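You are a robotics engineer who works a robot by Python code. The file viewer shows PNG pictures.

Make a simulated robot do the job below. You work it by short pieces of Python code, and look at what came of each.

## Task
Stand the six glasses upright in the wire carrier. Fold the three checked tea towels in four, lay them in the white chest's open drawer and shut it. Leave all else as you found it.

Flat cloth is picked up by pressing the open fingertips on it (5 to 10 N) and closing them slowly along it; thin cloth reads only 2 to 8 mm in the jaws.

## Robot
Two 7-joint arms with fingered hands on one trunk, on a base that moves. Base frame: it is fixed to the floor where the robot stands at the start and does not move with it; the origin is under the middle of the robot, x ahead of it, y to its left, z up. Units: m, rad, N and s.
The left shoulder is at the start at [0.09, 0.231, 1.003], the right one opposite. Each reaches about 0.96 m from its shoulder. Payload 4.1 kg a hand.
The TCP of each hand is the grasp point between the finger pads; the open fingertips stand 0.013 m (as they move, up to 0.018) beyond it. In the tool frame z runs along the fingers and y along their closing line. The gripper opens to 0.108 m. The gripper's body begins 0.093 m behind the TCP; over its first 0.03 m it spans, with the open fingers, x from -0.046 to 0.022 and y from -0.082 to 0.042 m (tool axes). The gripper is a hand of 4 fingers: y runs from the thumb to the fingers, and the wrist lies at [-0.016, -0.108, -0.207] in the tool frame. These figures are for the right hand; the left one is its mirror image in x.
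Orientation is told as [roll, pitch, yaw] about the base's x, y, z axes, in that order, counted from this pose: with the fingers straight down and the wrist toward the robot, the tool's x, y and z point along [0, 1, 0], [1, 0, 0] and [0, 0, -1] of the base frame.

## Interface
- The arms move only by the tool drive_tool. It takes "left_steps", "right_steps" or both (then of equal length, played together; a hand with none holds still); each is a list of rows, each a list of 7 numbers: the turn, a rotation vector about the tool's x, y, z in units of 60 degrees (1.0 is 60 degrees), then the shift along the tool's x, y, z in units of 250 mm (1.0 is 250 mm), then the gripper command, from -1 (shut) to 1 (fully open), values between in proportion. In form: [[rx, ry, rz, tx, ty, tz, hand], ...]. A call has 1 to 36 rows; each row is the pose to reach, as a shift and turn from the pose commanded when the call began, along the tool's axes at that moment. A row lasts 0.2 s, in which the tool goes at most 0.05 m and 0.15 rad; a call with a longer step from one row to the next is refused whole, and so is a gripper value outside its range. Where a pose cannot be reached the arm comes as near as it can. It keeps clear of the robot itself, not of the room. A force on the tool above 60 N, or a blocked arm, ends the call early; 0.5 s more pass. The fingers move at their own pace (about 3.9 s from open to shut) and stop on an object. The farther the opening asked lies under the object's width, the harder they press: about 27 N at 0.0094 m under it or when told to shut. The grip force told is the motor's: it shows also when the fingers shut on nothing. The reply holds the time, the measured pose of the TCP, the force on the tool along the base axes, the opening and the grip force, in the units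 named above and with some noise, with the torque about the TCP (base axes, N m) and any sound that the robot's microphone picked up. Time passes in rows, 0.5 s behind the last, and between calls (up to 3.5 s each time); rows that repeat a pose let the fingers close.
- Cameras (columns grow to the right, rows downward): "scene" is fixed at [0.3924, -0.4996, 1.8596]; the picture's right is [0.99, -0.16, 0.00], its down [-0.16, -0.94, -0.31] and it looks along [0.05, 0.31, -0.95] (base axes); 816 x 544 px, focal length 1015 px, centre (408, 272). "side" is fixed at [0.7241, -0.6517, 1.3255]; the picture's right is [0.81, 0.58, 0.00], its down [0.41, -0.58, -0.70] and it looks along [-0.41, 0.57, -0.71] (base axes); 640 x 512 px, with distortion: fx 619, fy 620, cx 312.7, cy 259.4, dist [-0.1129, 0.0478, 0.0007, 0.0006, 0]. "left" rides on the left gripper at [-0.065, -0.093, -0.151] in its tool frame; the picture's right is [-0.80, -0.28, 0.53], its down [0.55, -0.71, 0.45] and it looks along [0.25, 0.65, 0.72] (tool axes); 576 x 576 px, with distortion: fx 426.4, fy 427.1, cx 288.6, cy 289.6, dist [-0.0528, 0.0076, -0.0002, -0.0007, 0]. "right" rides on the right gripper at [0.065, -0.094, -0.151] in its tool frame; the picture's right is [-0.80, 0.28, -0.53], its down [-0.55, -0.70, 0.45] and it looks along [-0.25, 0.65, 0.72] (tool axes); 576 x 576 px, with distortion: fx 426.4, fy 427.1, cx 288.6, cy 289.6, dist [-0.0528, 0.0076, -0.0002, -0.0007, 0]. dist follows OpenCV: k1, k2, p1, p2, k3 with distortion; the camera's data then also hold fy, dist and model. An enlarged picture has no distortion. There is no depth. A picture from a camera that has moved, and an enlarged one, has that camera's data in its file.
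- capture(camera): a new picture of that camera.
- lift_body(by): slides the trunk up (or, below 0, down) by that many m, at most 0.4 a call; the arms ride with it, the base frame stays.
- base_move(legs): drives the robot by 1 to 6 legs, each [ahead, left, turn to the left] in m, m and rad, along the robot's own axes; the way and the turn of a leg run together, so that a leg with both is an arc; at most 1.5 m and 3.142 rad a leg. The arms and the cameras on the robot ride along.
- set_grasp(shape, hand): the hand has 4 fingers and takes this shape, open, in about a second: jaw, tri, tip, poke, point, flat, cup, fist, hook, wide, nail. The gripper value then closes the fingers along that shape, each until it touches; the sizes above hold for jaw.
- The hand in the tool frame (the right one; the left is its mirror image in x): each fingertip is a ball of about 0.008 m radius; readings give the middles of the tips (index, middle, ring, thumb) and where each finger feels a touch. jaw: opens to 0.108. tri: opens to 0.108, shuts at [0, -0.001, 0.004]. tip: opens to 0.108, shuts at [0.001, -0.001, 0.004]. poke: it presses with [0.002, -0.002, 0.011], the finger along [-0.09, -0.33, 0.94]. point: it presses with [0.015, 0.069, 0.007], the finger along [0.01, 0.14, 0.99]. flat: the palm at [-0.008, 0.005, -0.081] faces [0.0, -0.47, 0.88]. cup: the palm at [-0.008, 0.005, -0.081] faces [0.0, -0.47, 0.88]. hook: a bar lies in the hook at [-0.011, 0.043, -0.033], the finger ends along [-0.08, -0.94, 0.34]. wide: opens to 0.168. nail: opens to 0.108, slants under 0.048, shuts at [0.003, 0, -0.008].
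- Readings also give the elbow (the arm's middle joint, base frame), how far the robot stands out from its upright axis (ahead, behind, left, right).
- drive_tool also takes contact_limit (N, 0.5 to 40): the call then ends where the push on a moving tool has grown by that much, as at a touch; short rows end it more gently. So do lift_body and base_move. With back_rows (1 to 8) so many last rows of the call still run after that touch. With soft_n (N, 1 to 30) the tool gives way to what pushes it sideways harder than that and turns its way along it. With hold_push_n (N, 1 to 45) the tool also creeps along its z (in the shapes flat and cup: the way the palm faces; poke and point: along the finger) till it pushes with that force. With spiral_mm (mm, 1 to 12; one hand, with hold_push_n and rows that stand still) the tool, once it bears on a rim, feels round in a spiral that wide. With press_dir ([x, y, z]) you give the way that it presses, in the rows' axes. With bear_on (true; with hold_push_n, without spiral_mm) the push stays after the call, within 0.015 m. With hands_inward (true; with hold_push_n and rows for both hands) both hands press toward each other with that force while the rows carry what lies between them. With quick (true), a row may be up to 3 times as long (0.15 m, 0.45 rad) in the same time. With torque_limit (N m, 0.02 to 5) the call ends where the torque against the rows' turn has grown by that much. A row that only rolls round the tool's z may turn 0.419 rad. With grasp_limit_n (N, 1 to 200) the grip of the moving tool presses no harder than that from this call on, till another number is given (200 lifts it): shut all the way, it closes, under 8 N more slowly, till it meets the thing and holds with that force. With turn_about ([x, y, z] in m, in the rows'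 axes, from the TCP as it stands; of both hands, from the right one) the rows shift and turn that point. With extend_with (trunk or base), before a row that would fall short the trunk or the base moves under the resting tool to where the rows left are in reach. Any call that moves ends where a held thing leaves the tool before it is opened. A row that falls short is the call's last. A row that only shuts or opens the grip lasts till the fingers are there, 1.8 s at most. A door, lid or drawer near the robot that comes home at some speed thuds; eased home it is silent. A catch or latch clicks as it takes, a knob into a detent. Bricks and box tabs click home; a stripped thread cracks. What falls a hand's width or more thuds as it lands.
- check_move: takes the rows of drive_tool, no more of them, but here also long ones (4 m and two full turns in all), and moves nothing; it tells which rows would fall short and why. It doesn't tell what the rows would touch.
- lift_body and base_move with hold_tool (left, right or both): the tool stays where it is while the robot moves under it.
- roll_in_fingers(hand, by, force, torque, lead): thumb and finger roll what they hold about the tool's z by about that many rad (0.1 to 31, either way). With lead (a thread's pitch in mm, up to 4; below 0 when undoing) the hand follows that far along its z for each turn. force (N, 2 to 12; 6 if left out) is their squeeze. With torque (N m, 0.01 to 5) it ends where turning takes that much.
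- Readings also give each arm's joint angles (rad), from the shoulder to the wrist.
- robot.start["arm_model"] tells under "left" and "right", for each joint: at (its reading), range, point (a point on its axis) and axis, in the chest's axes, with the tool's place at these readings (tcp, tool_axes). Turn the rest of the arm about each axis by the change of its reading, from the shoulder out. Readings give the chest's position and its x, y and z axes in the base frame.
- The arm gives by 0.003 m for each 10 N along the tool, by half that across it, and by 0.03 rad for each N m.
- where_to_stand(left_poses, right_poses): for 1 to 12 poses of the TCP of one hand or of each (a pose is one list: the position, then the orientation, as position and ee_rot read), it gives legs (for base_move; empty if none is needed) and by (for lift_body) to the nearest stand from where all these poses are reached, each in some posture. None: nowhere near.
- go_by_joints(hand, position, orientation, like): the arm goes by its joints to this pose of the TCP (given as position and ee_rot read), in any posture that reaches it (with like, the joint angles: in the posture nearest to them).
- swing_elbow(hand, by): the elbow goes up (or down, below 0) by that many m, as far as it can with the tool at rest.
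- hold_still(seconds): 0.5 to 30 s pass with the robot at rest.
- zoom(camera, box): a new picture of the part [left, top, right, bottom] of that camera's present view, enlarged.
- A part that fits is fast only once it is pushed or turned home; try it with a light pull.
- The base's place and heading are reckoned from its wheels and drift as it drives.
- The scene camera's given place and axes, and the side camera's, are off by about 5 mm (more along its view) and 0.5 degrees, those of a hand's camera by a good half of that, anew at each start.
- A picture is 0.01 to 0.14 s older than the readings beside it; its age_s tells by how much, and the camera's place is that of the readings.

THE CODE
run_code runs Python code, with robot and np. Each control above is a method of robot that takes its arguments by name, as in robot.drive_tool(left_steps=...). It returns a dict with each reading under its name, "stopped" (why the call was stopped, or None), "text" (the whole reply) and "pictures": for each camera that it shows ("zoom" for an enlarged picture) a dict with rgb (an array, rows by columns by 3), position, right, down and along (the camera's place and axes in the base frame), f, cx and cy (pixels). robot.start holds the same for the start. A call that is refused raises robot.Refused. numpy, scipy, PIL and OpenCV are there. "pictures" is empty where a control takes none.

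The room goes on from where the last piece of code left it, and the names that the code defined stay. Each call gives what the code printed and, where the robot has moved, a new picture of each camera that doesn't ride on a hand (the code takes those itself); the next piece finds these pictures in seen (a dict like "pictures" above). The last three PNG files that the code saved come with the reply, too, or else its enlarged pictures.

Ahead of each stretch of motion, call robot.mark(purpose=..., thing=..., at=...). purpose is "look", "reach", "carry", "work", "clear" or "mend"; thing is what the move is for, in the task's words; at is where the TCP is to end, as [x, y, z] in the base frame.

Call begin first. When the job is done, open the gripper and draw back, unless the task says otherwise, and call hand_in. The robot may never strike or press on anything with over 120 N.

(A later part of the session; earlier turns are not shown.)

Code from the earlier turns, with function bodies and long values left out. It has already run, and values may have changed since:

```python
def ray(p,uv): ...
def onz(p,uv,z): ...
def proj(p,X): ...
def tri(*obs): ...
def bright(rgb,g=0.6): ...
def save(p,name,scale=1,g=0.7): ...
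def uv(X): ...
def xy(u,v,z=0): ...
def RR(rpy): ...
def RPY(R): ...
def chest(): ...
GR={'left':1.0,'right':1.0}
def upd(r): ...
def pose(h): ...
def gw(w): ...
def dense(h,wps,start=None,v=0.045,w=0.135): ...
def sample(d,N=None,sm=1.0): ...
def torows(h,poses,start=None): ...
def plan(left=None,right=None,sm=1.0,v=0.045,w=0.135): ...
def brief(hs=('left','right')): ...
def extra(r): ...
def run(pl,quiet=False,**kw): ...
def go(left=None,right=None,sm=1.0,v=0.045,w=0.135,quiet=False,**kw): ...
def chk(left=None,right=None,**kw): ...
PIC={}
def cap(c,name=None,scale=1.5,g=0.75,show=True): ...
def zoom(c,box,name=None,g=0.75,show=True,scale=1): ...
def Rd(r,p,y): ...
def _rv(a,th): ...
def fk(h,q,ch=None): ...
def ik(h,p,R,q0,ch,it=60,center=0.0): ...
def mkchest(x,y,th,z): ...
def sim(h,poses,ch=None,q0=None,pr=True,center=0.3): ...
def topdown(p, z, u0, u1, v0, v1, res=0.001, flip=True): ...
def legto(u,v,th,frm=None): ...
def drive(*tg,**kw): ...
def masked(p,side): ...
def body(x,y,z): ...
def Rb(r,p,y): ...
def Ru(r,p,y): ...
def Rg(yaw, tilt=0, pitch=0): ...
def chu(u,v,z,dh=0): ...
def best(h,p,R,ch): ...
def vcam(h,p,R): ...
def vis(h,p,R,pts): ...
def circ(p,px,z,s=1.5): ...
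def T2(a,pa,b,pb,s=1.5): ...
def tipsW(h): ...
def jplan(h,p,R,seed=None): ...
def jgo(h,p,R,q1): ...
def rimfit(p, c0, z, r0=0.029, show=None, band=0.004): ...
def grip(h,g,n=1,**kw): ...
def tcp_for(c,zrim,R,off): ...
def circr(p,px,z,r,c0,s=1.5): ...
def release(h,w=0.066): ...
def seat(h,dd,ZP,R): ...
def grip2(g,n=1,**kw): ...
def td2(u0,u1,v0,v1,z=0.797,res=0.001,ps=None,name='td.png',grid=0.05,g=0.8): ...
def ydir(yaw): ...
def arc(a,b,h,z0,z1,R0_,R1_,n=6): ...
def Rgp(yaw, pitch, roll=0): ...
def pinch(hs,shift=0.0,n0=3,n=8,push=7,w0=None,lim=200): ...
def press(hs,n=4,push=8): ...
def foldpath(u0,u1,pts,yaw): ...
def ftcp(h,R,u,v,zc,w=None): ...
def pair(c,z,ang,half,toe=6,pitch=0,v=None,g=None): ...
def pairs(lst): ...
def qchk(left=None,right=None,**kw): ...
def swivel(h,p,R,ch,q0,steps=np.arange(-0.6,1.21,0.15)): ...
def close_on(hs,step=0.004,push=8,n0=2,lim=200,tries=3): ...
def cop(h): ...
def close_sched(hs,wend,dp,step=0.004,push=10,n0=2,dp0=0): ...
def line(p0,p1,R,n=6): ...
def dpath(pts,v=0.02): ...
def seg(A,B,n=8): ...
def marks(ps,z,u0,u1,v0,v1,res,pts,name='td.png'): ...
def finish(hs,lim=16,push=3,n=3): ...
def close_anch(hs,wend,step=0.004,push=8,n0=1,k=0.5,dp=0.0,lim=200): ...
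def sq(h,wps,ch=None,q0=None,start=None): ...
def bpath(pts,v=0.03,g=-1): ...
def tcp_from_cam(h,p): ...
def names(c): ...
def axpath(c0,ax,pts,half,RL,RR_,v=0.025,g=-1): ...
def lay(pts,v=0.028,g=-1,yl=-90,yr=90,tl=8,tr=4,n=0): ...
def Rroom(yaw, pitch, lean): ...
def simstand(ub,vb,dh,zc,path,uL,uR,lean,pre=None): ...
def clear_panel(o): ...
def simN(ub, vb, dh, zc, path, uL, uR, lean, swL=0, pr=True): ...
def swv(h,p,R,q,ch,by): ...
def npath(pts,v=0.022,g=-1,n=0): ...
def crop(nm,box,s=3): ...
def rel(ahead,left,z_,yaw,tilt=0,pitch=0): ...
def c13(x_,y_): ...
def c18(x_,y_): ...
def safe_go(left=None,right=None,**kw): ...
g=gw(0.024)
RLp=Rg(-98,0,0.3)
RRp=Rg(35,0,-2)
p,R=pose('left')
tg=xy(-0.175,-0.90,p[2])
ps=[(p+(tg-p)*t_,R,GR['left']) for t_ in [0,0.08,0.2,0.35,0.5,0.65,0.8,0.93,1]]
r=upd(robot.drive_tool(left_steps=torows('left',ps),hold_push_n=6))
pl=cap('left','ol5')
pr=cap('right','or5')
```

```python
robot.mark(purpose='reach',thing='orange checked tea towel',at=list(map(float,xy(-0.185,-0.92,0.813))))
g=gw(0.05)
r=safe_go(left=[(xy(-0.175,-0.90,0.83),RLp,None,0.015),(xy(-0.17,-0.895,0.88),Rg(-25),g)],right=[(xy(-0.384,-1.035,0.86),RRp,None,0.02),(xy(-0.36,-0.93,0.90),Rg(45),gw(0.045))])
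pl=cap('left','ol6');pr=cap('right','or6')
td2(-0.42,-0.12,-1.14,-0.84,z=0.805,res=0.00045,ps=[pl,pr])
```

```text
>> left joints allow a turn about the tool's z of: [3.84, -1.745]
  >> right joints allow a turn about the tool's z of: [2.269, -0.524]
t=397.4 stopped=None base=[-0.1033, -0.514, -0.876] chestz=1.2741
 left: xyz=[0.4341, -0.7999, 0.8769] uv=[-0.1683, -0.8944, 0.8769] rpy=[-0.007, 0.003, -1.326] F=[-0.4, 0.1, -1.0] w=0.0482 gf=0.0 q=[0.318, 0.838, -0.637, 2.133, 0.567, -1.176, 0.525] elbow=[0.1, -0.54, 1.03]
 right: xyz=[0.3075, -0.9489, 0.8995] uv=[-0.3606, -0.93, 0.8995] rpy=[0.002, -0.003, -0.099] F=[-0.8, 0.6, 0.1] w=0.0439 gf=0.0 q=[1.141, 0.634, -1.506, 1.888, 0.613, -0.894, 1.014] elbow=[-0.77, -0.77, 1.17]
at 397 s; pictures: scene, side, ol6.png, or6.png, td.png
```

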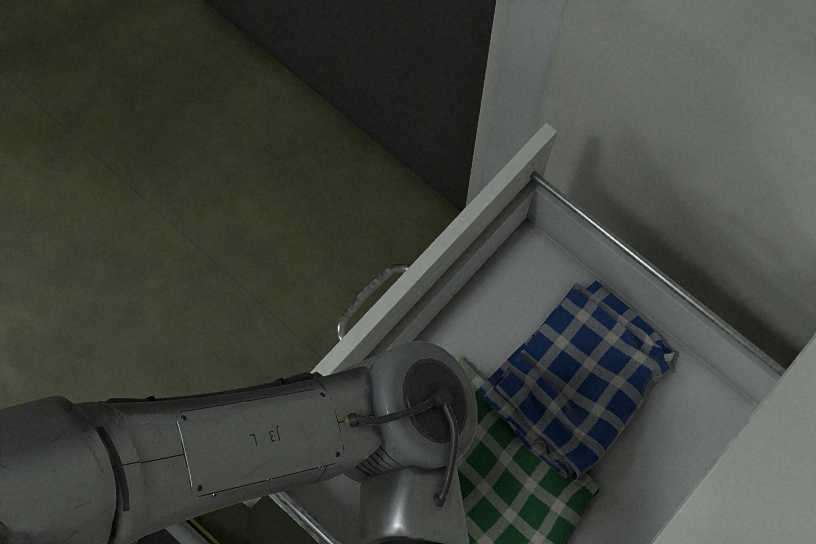

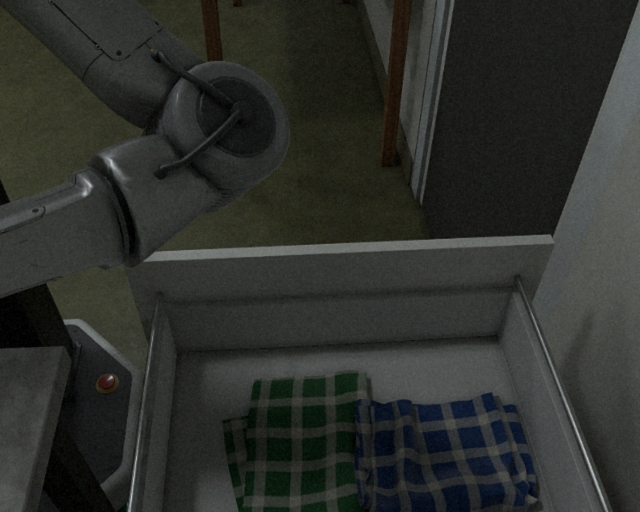

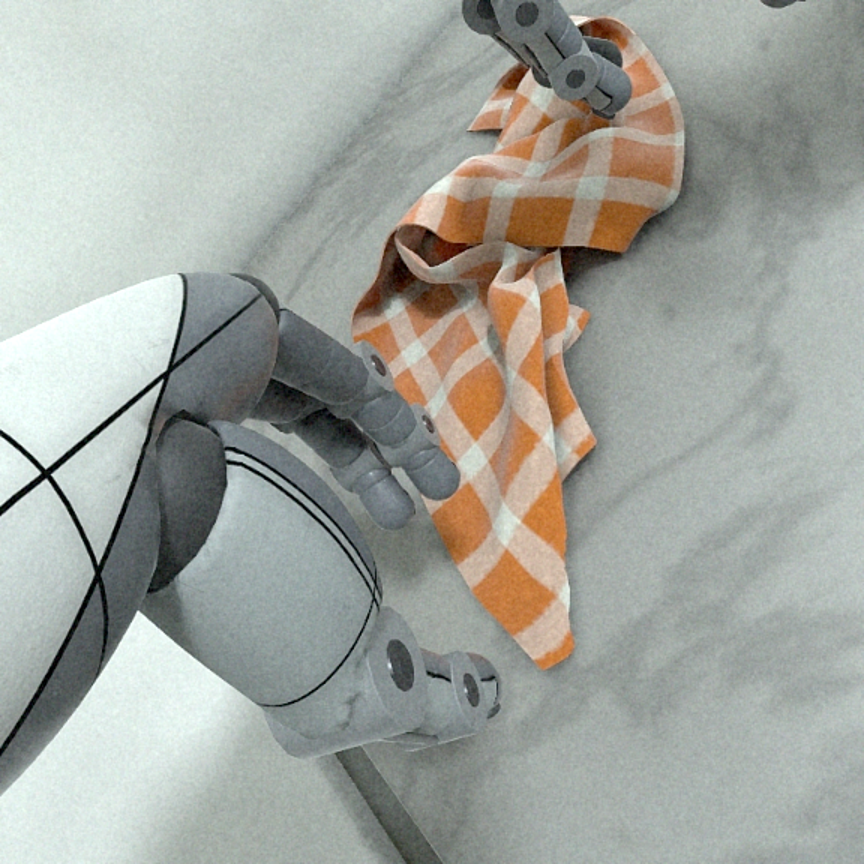

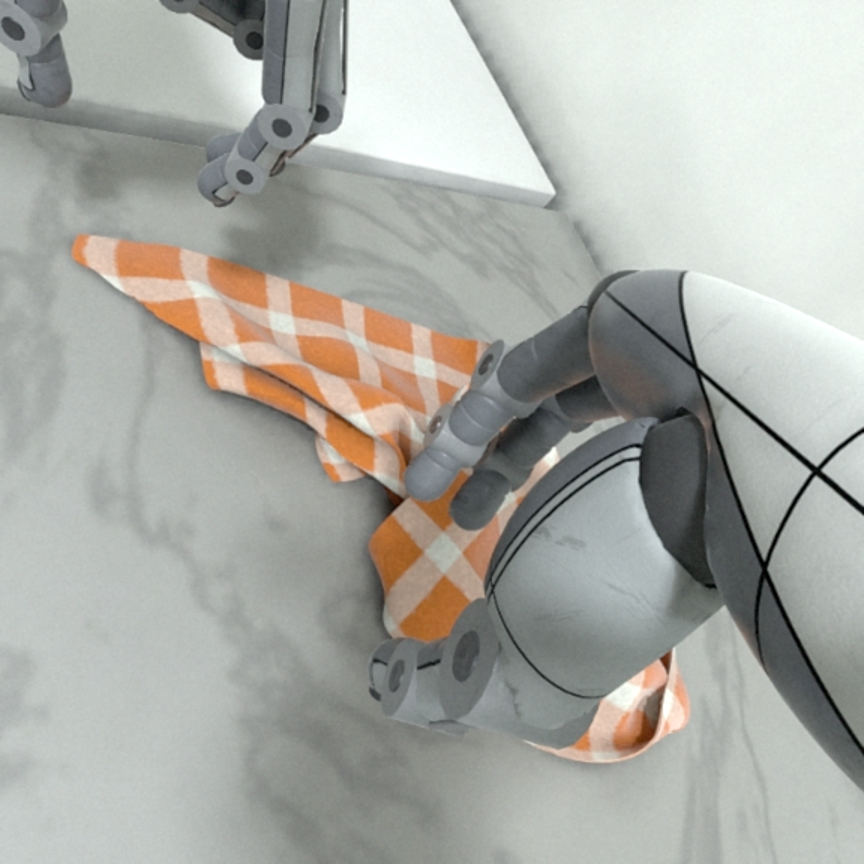

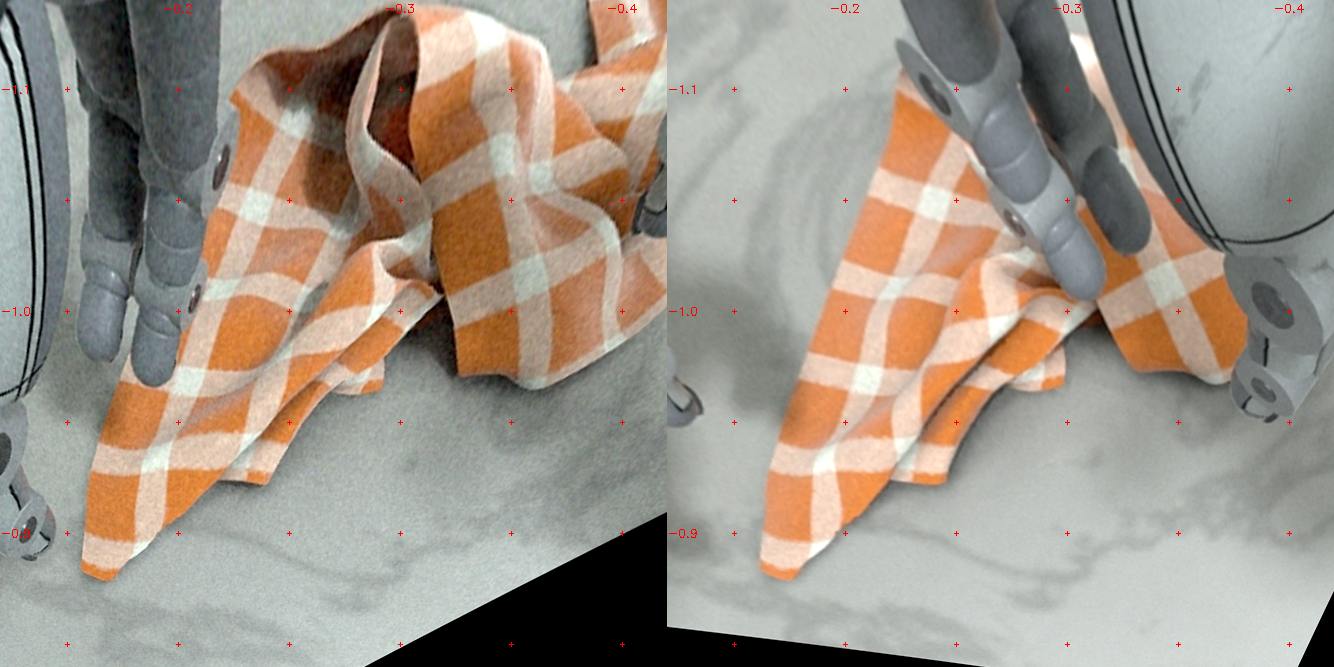

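```python
g=gw(0.047);RLp=Rg(-16,0,0.3)
r=safe_go(left=[(xy(-0.179,-0.921,0.84),RLp,g,0.03),(xy(-0.179,-0.921,0.826),RLp,g,0.02),(xy(-0.179,-0.921,0.8135),RLp,g,0.012)],quiet=True)
press(('left',),n=3,push=7);print(cop('left'))
r=close_anch(('left',),0.017,push=7,k=0.45)
z=zoom('left',[230,290,410,470],'zl',scale=1.3);z=zoom('right',[20,90,220,290],'zr',scale=1.3)
```

```text
>> left joints allow a turn about the tool's z of: [3.84, -1.571]
  >> left_mean force: [-0.63, -0.08, 4.86]
  >> right_mean force: [0.77, 0.89, 0.64]
  >> left joints allow a turn about the tool's z of: [3.491, -1.571]
t=399.6 stopped=None base=[-0.1033, -0.514, -0.876] chestz=1.2742
 left: xyz=[0.4419, -0.8271, 0.8134] uv=[-0.1794, -0.9204, 0.8134] rpy=[0.007, -0.004, -1.166] F=[-0.5, 0.4, 7.1] w=0.0473 gf=0.1 q=[0.298, 0.679, -0.684, 1.937, 0.342, -1.134, 0.623] elbow=[0.05, -0.54, 0.99]
[[-0.1967, -0.9478, 0.8095], [-0.1781, -0.953, 0.8094], [-0.1512, -0.9205, 0.8731], [-0.1674, -0.8891, 0.8103]]
(array([ 0.023, -0.013]), np.float64(7.1))
  >> left joints allow a turn about the tool's z of: [4.014, -1.745]
t=401.9 stopped=None base=[-0.1033, -0.514, -0.876] chestz=1.274
 left: xyz=[0.4371, -0.8155, 0.8121] uv=[-0.1758, -0.9084, 0.8121] rpy=[0.007, -0.007, -1.164] F=[1.1, -1.3, 4.7] w=0.0156 gf=5.1 q=[0.265, 0.693, -0.681, 1.97, 0.328, -1.131, 0.628] elbow=[0.06, -0.52, 0.99]
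left (array([ 0.004, -0.01 ]), np.float64(4.7)) [[-0.0097, 0.0123, 0.0034], [0.0098, 0.0109, 0.0018], [0.0279, -0.0069, -0.063], [-0.0015, -0.0063, 0.0]]
at 403 s; pictures: scene, side, zl.png, zr.png
```

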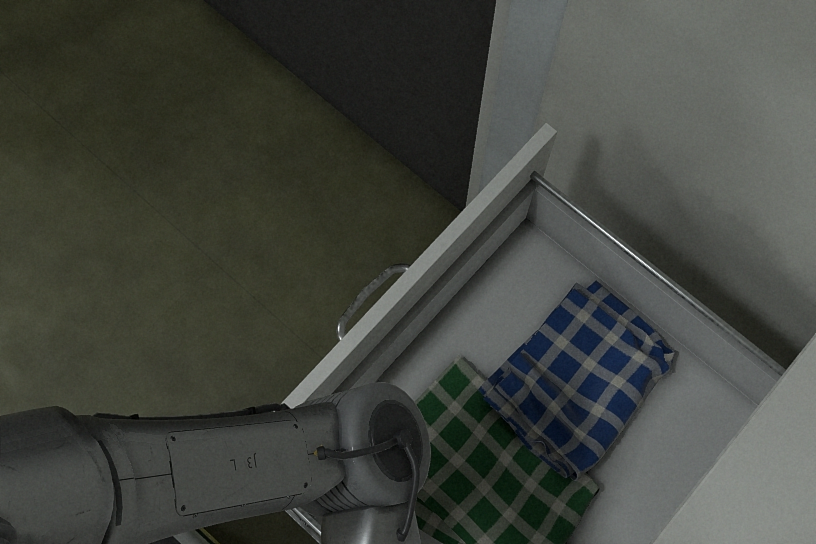

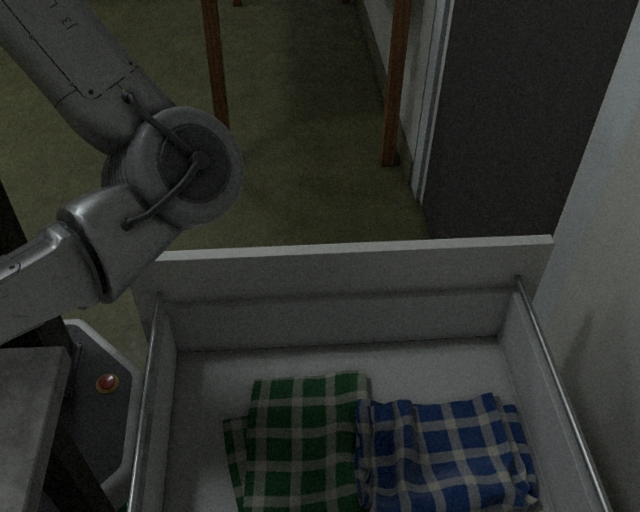

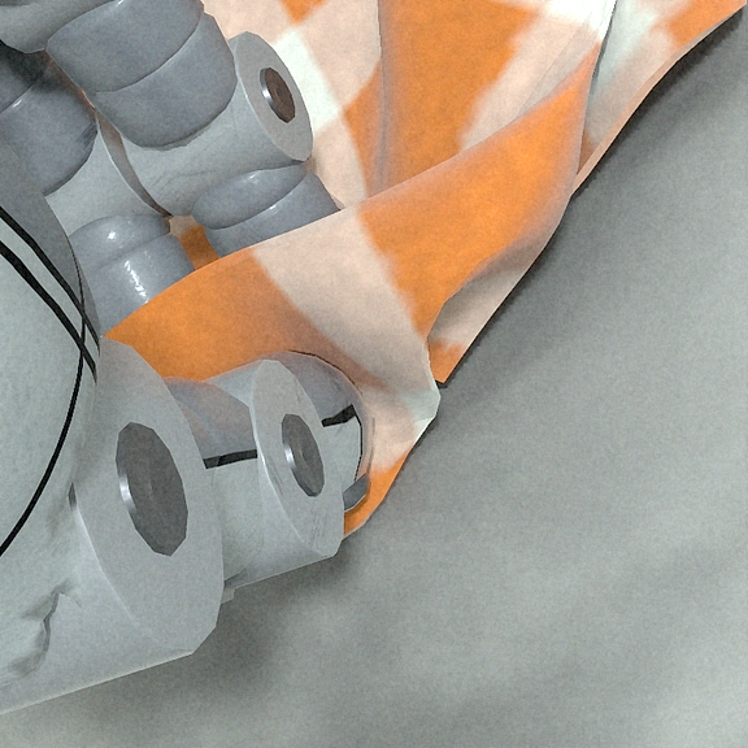

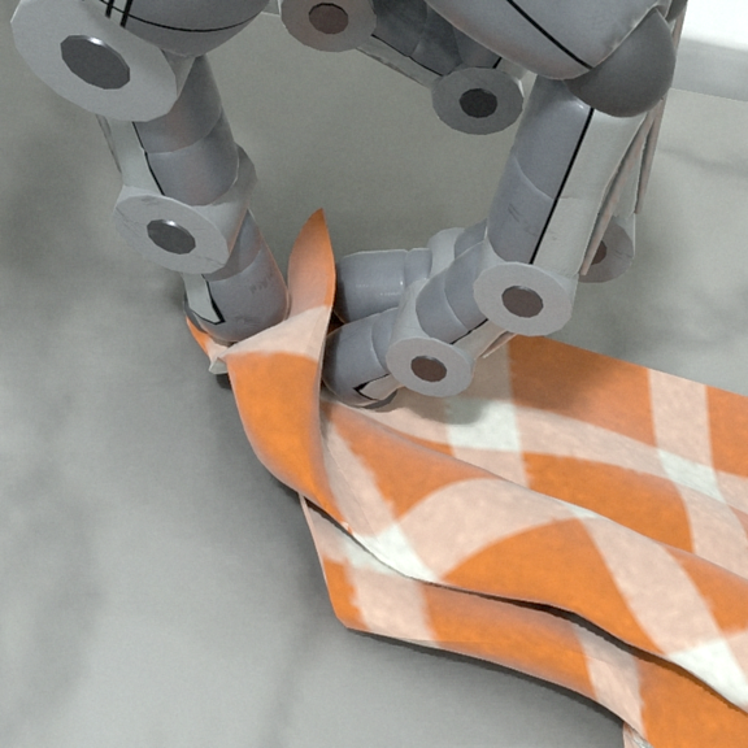

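```python
r=finish(('left',),lim=15,push=3,n=3)
robot.mark(purpose='work',thing='orange checked tea towel',at=list(map(float,xy(-0.17,-0.96,0.96))))
r=safe_go(left=[(xy(-0.176,-0.909,0.83),RLp,-1,0.012),(xy(-0.17,-0.96,0.96),Rg(-25),-1,0.035)])
pl=cap('left','ol7');pr=cap('right','or7')
td2(-0.42,-0.12,-1.14,-0.84,z=0.805,res=0.00045,ps=[pl,pr])
```

```text
>> left_mean force: [0.54, -0.78, 2.67]
  >> right_mean force: [0.74, 0.91, 0.65]
  >> left joints allow a turn about the tool's z of: [4.014, -1.745]
t=403.8 stopped=None base=[-0.1033, -0.514, -0.876] chestz=1.2741
 left: xyz=[0.4369, -0.814, 0.8126] uv=[-0.175, -0.9071, 0.8126] rpy=[0.007, -0.004, -1.164] F=[0.7, -0.7, 2.0] w=0.0077 gf=14.7 q=[0.265, 0.695, -0.679, 1.974, 0.332, -1.136, 0.63] elbow=[0.06, -0.52, 0.99]
[[-0.0086, 0.0097, 0.0029], [0.0092, 0.0077, 0.0016], [0.0265, -0.0046, -0.0704], [-0.0022, -0.0048, 0.0014]]
  >> left joints allow a turn about the tool's z of: [3.665, -1.222]
t=405.7 stopped=None base=[-0.1033, -0.514, -0.876] chestz=1.2741
 left: xyz=[0.4749, -0.8527, 0.9588] uv=[-0.17, -0.9611, 0.9588] rpy=[-0.002, 0.0, -1.323] F=[-1.0, -0.3, -0.9] w=0.0072 gf=14.7 q=[0.538, 0.833, -0.574, 2.056, 0.745, -1.3, 0.496] elbow=[0.09, -0.61, 1.07]
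at 406 s; pictures: scene, side, ol7.png, or7.png, td.png
```

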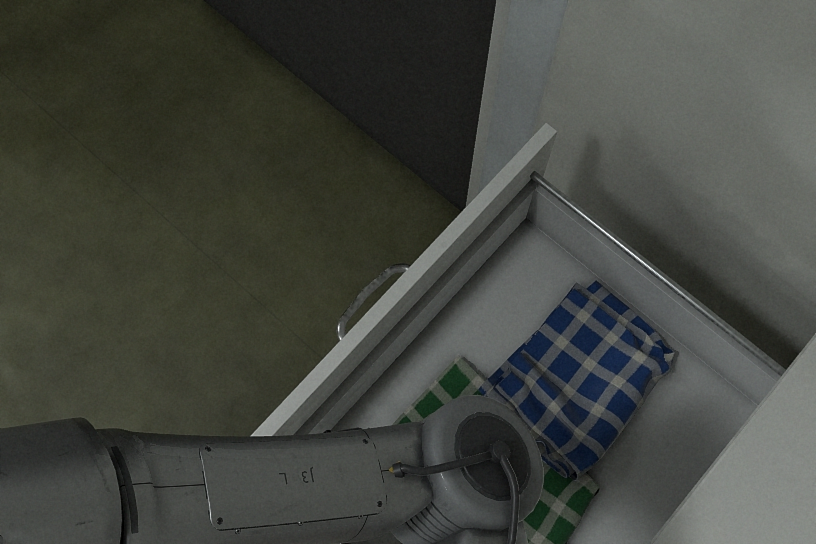

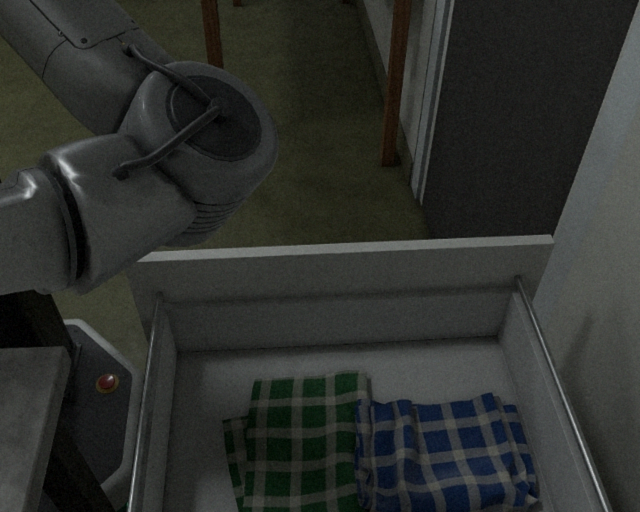

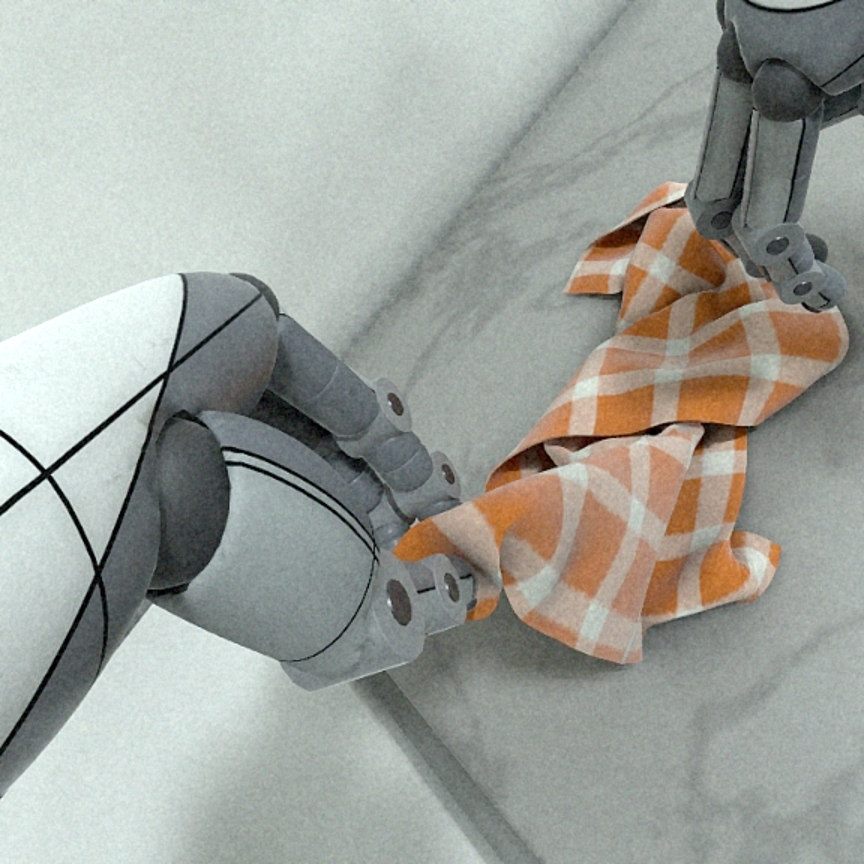

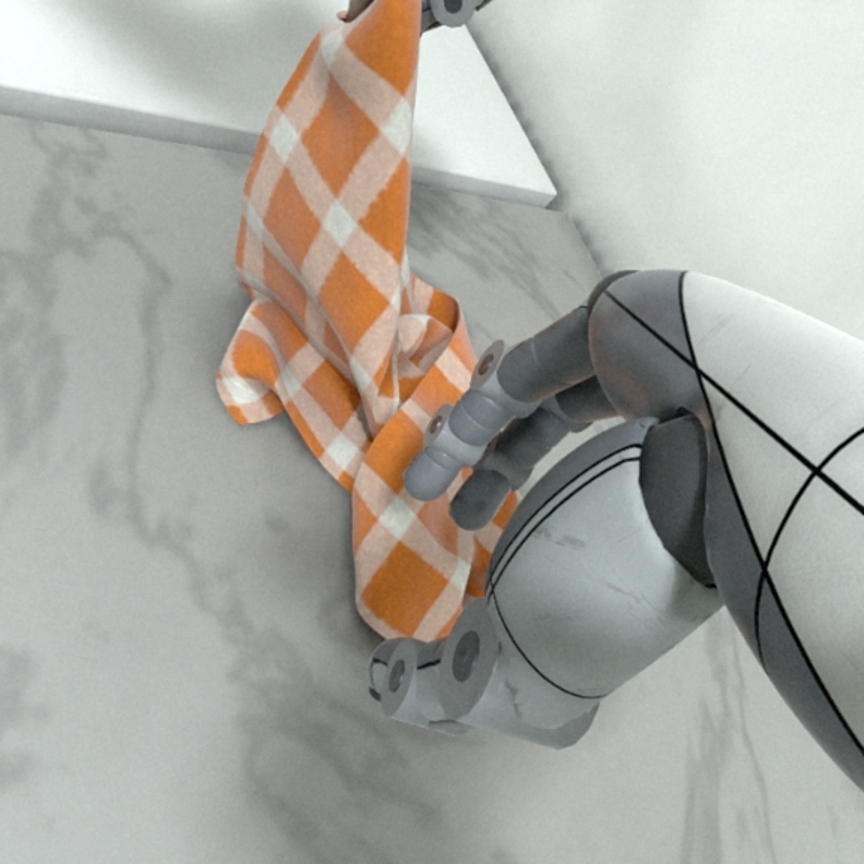

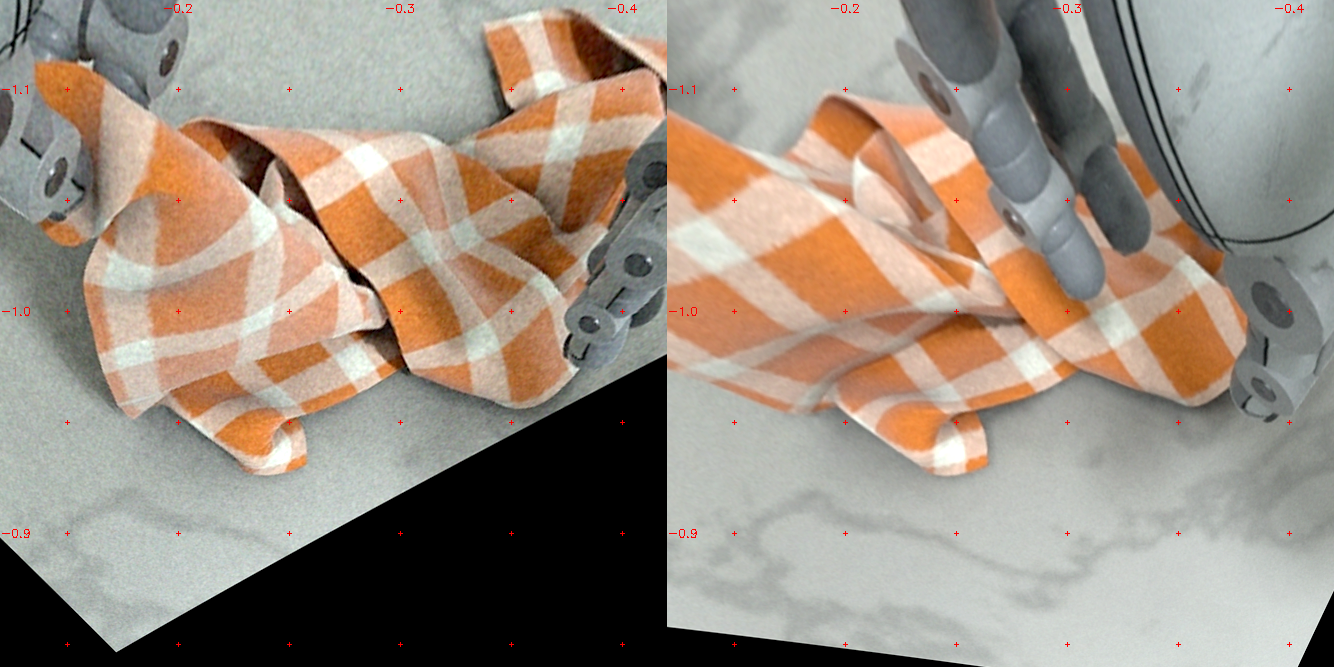

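```python
robot.mark(purpose='reach',thing='orange checked tea towel',at=list(map(float,xy(-0.24,-0.95,0.813))))
wl=[(xy(-0.075,-1.0,0.975),Rg(-30),-1,0.03)];wr=[(xy(-0.28,-0.915,0.885),Rg(-8),gw(0.042))]
P=plan(wl,wr);sim('left',P['left'],center=0);sim('right',P['right'],center=0)
r=safe_go(left=wl,right=wr)
pl=cap('left','ol8');pr=cap('right','or8')
td2(-0.38,-0.08,-1.14,-0.84,z=0.805,res=0.00045,ps=[pl,pr])
```

```text
left maxerr 0.0000 minmargin 0.48 endmargin 0.66 q [ 0.58  0.96 -0.48  1.85  1.04 -1.18  0.17] elbow uv [ 0.12 -0.61  1.11] max u elbow 0.12
right maxerr 0.0000 minmargin 0.34 endmargin 0.34 q [ 1.05  0.19 -1.4   1.65  0.41 -1.66  1.79] elbow uv [-0.62 -0.76  1.09] max u elbow -0.62
  >> left joints allow a turn about the tool's z of: [3.142, -1.571]
  >> right joints allow a turn about the tool's z of: [1.396, -1.571]
t=408.2 stopped=None base=[-0.1034, -0.514, -0.876] chestz=1.2744
 left: xyz=[0.5731, -0.8229, 0.9747] uv=[-0.075, -1.0, 0.9747] rpy=[0.002, 0.0, -1.412] F=[-0.5, -0.6, -1.3] w=0.0072 gf=15.3 q=[0.569, 0.967, -0.48, 1.861, 1.038, -1.178, 0.173] elbow=[0.12, -0.6, 1.11]
 right: xyz=[0.3601, -0.8868, 0.8853] uv=[-0.2806, -0.9151, 0.8853] rpy=[-0.002, 0.004, -1.028] F=[0.3, -0.1, -0.6] w=0.0432 gf=0.1 q=[1.058, 0.188, -1.405, 1.662, 0.412, -1.67, 1.799] elbow=[-0.62, -0.76, 1.09]
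at 408 s; pictures: scene, side, ol8.png, or8.png, td.png
```

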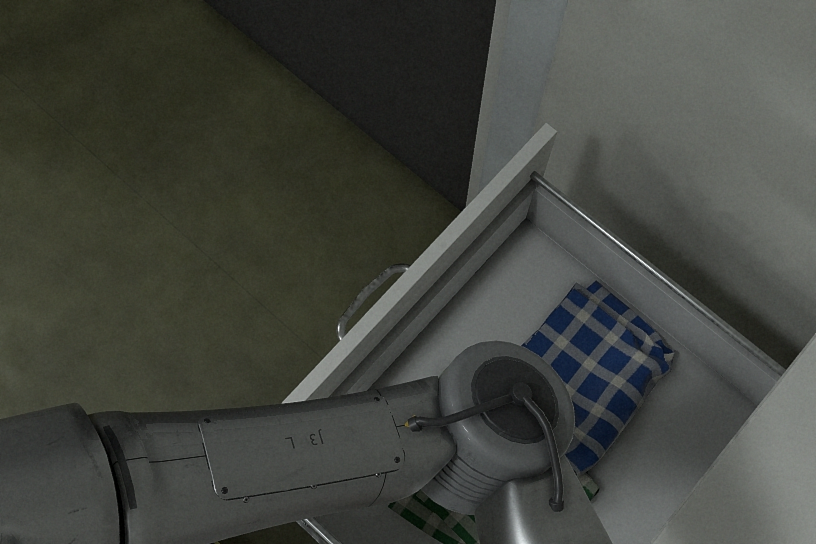

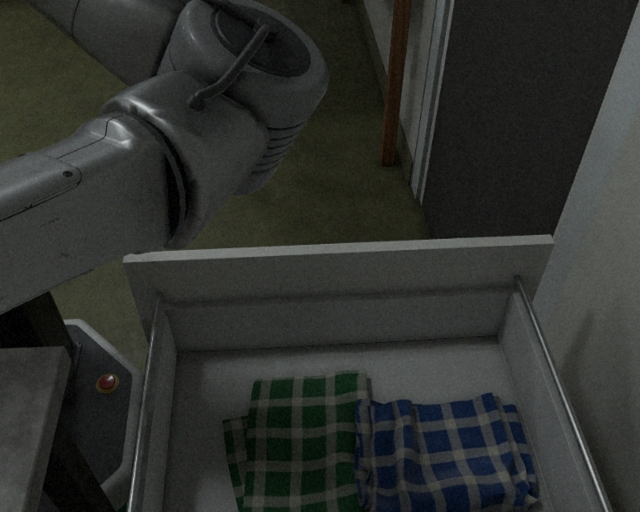

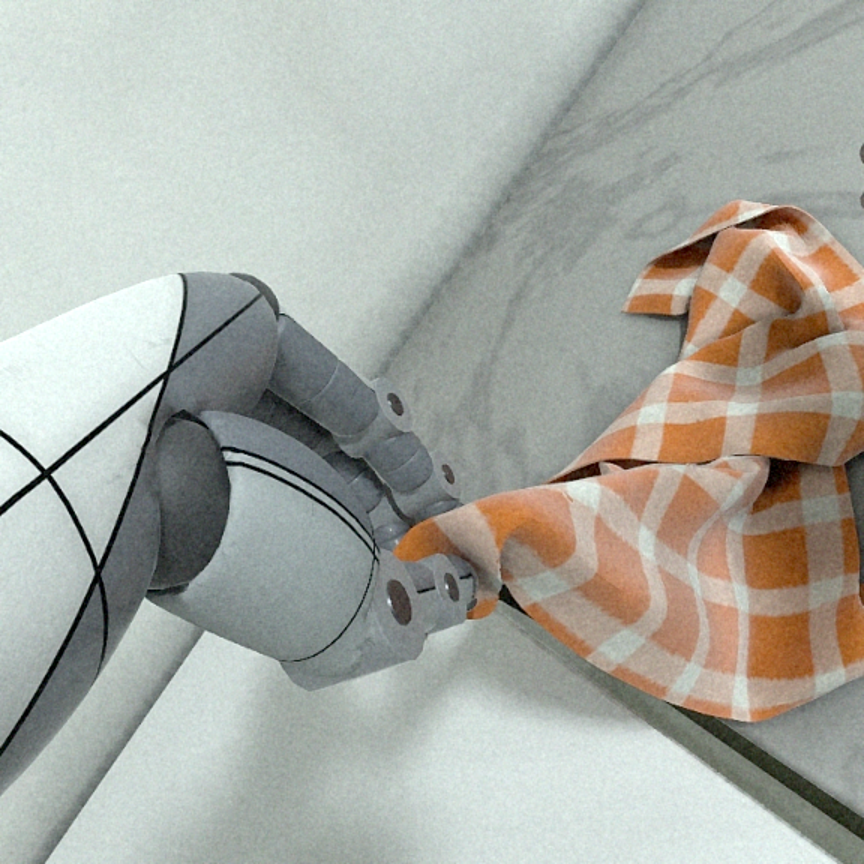

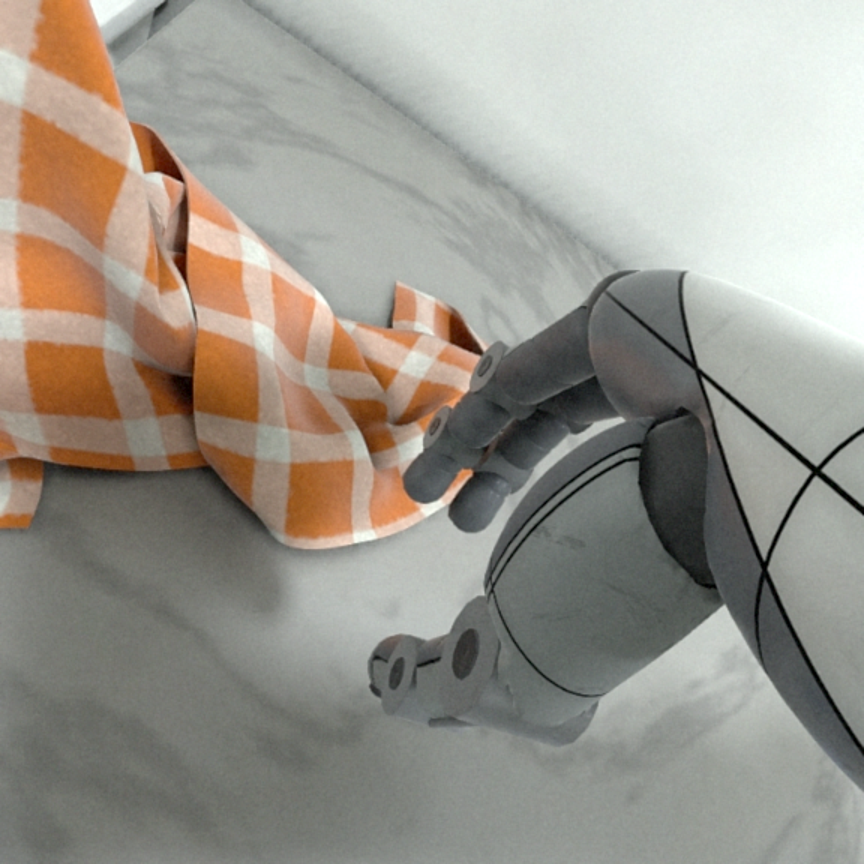

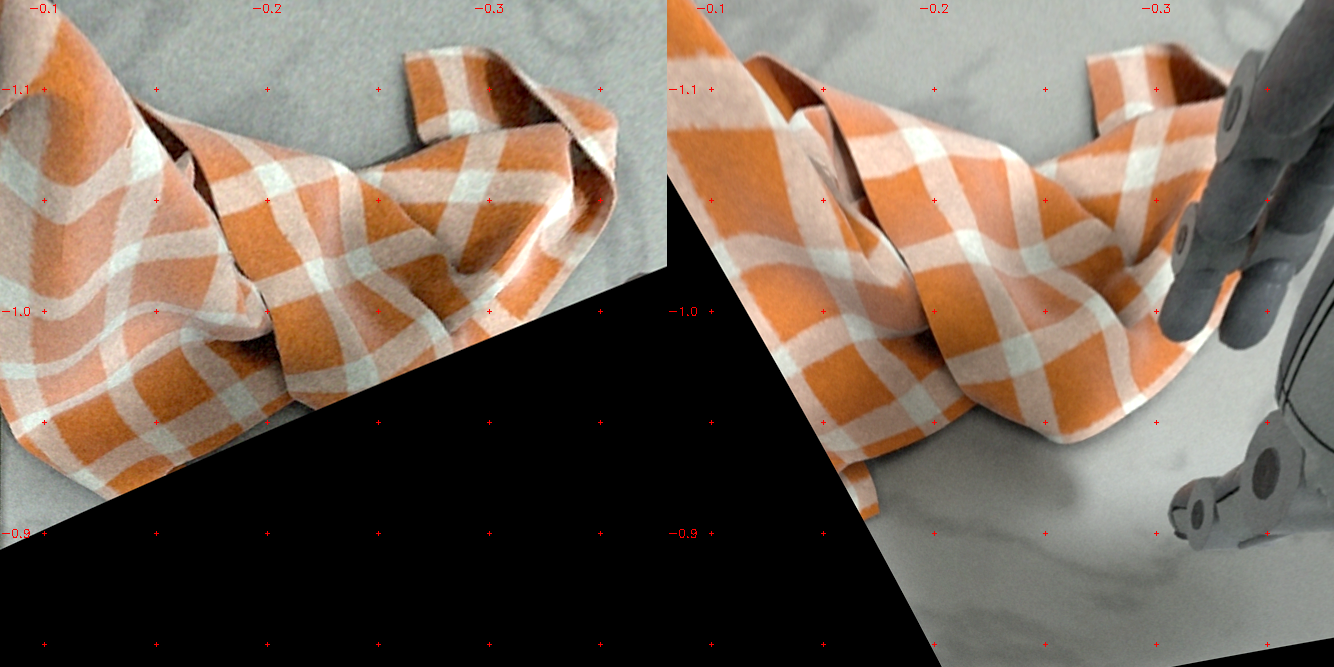

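```python
wr=[(xy(-0.195,-0.905,0.875),Rg(62),gw(0.045))]
P=plan(None,wr);sim('right',P['right'],center=0)
r=safe_go(right=wr)
pr=cap('right','or9')
tips=[uv(tipsW(h))[i,:2] for h in ('right',) for i in (0,1,3)]
marks([PIC['ol8'],pr],0.805,-0.27,-0.05,-1.03,-0.85,0.00035,tips)
```

```text
right maxerr 0.0000 minmargin 0.39 endmargin 0.66 q [ 1.27  0.26 -1.6   1.55  0.79 -0.73  0.8 ] elbow uv [-0.62 -0.79  1.17] max u elbow -0.62
  >> right joints allow a turn about the tool's z of: [1.745, -0.349]
t=410.9 stopped=None base=[-0.1033, -0.514, -0.876] chestz=1.274
 right: xyz=[0.4208, -0.825, 0.8746] uv=[-0.1945, -0.9055, 0.8746] rpy=[-0.005, -0.002, 0.194] F=[-0.9, -2.2, -1.5] w=0.0446 gf=0.1 q=[1.278, 0.258, -1.604, 1.562, 0.77, -0.735, 0.822] elbow=[-0.62, -0.79, 1.17]
at 411 s; pictures: scene, side, or9.png, td.png
```

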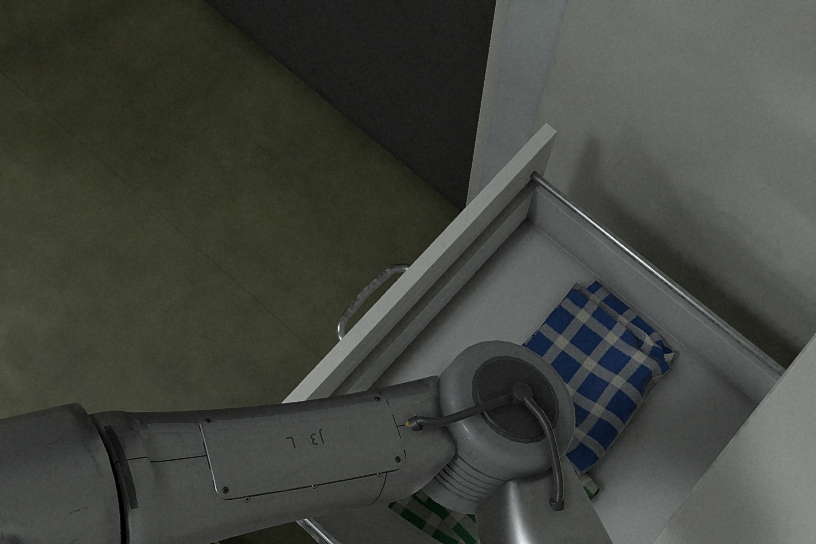

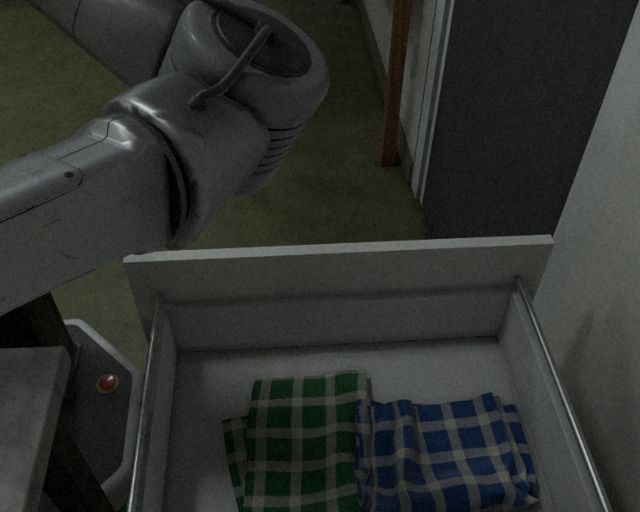

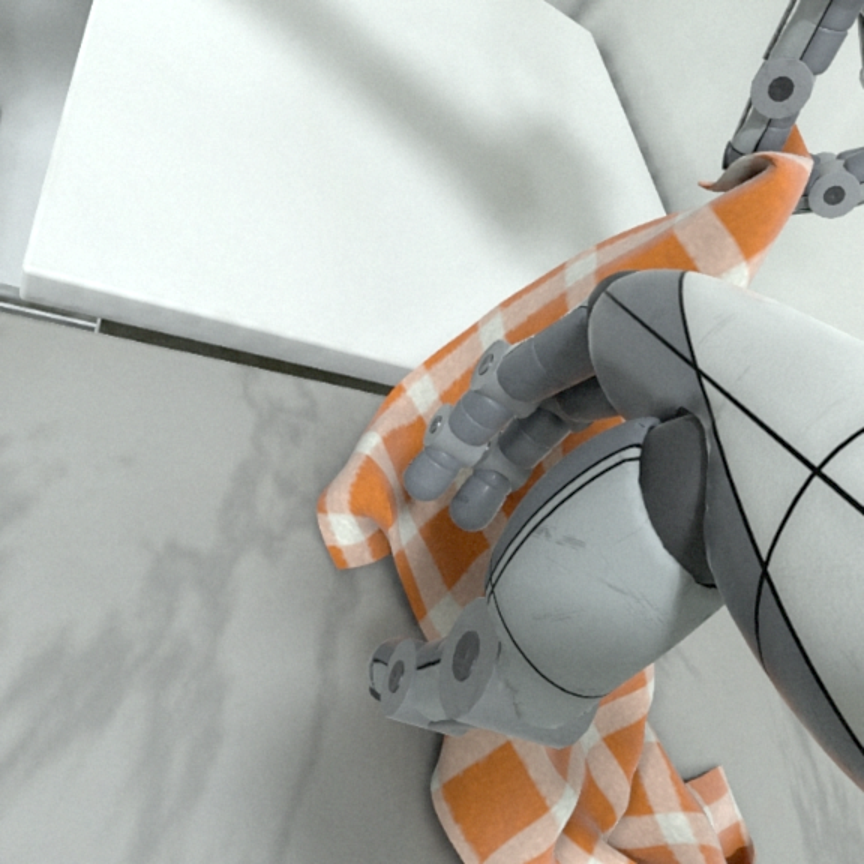

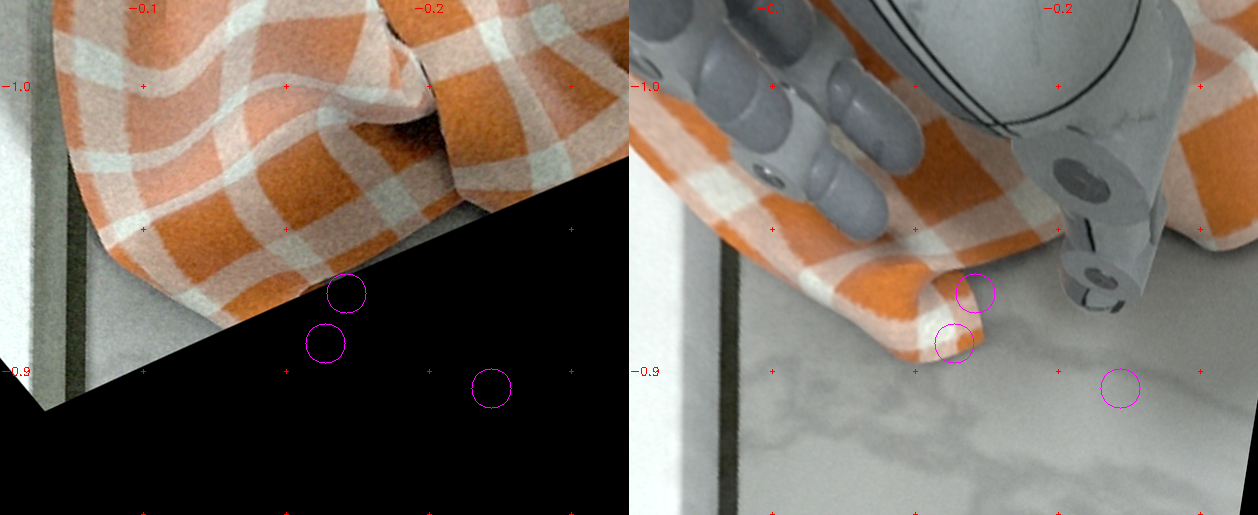

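```python
g=gw(0.042);RRp=Rg(61,0,0.3)
r=safe_go(right=[(xy(-0.146,-0.931,0.845),RRp,g,0.03),(xy(-0.146,-0.931,0.826),RRp,g,0.02),(xy(-0.146,-0.931,0.8135),RRp,g,0.012)],quiet=True)
if r and not r['stopped']:
    press(('right',),n=3,push=7);print(cop('right'))
    pr=cap('right','or10')
    r=close_anch(('right',),0.017,push=7,k=0.45)
    z=zoom('right',[185,290,365,470],'zr',scale=1.3)
```

```text
>> right joints allow a turn about the tool's z of: [1.222, -0.175]
  >> left_mean force: [-0.16, -0.45, -1.39]
  >> right_mean force: [0.47, 1.33, 5.01]
  >> right_touch: [-, -, -, [0.001, -0.0323, 0.0133]]
  >> right joints allow a turn about the tool's z of: [1.222, -0.175]
t=413.7 stopped=None base=[-0.1033, -0.514, -0.876] chestz=1.2741
 right: xyz=[0.4748, -0.8138, 0.8133] uv=[-0.1455, -0.9309, 0.8133] rpy=[0.0, -0.009, 0.18] F=[0.4, 1.0, 6.1] w=0.0427 gf=0.1 q=[1.227, 0.049, -1.634, 1.19, 0.843, -0.602, 0.693] elbow=[-0.55, -0.77, 1.13]
[[-0.1155, -0.9357, 0.8095], [-0.1252, -0.9525, 0.8097], [-0.166, -0.9506, 0.8736], [-0.1732, -0.9187, 0.8102]]
(array([-0.009,  0.003]), np.float64(6.1))
  >> right joints allow a turn about the tool's z of: [1.222, -0.175]
t=415.8 stopped=None base=[-0.1033, -0.514, -0.876] chestz=1.2741
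 right: xyz=[0.4642, -0.815, 0.8127] uv=[-0.1545, -0.9251, 0.8127] rpy=[0.0, -0.012, 0.18] F=[3.9, 0.1, 8.1] w=0.0156 gf=2.0 q=[1.21, 0.08, -1.628, 1.241, 0.803, -0.614, 0.717] elbow=[-0.57, -0.77, 1.13]
right (array([ 0.027, -0.019]), np.float64(8.1)) [[0.0092, 0.0132, 0.0032], [-0.009, 0.0134, 0.0034], [-0.0274, -0.0052, -0.0684], [0.0012, -0.0108, 0.0021]]
at 416 s; pictures: scene, side, or10.png, zr.png
```

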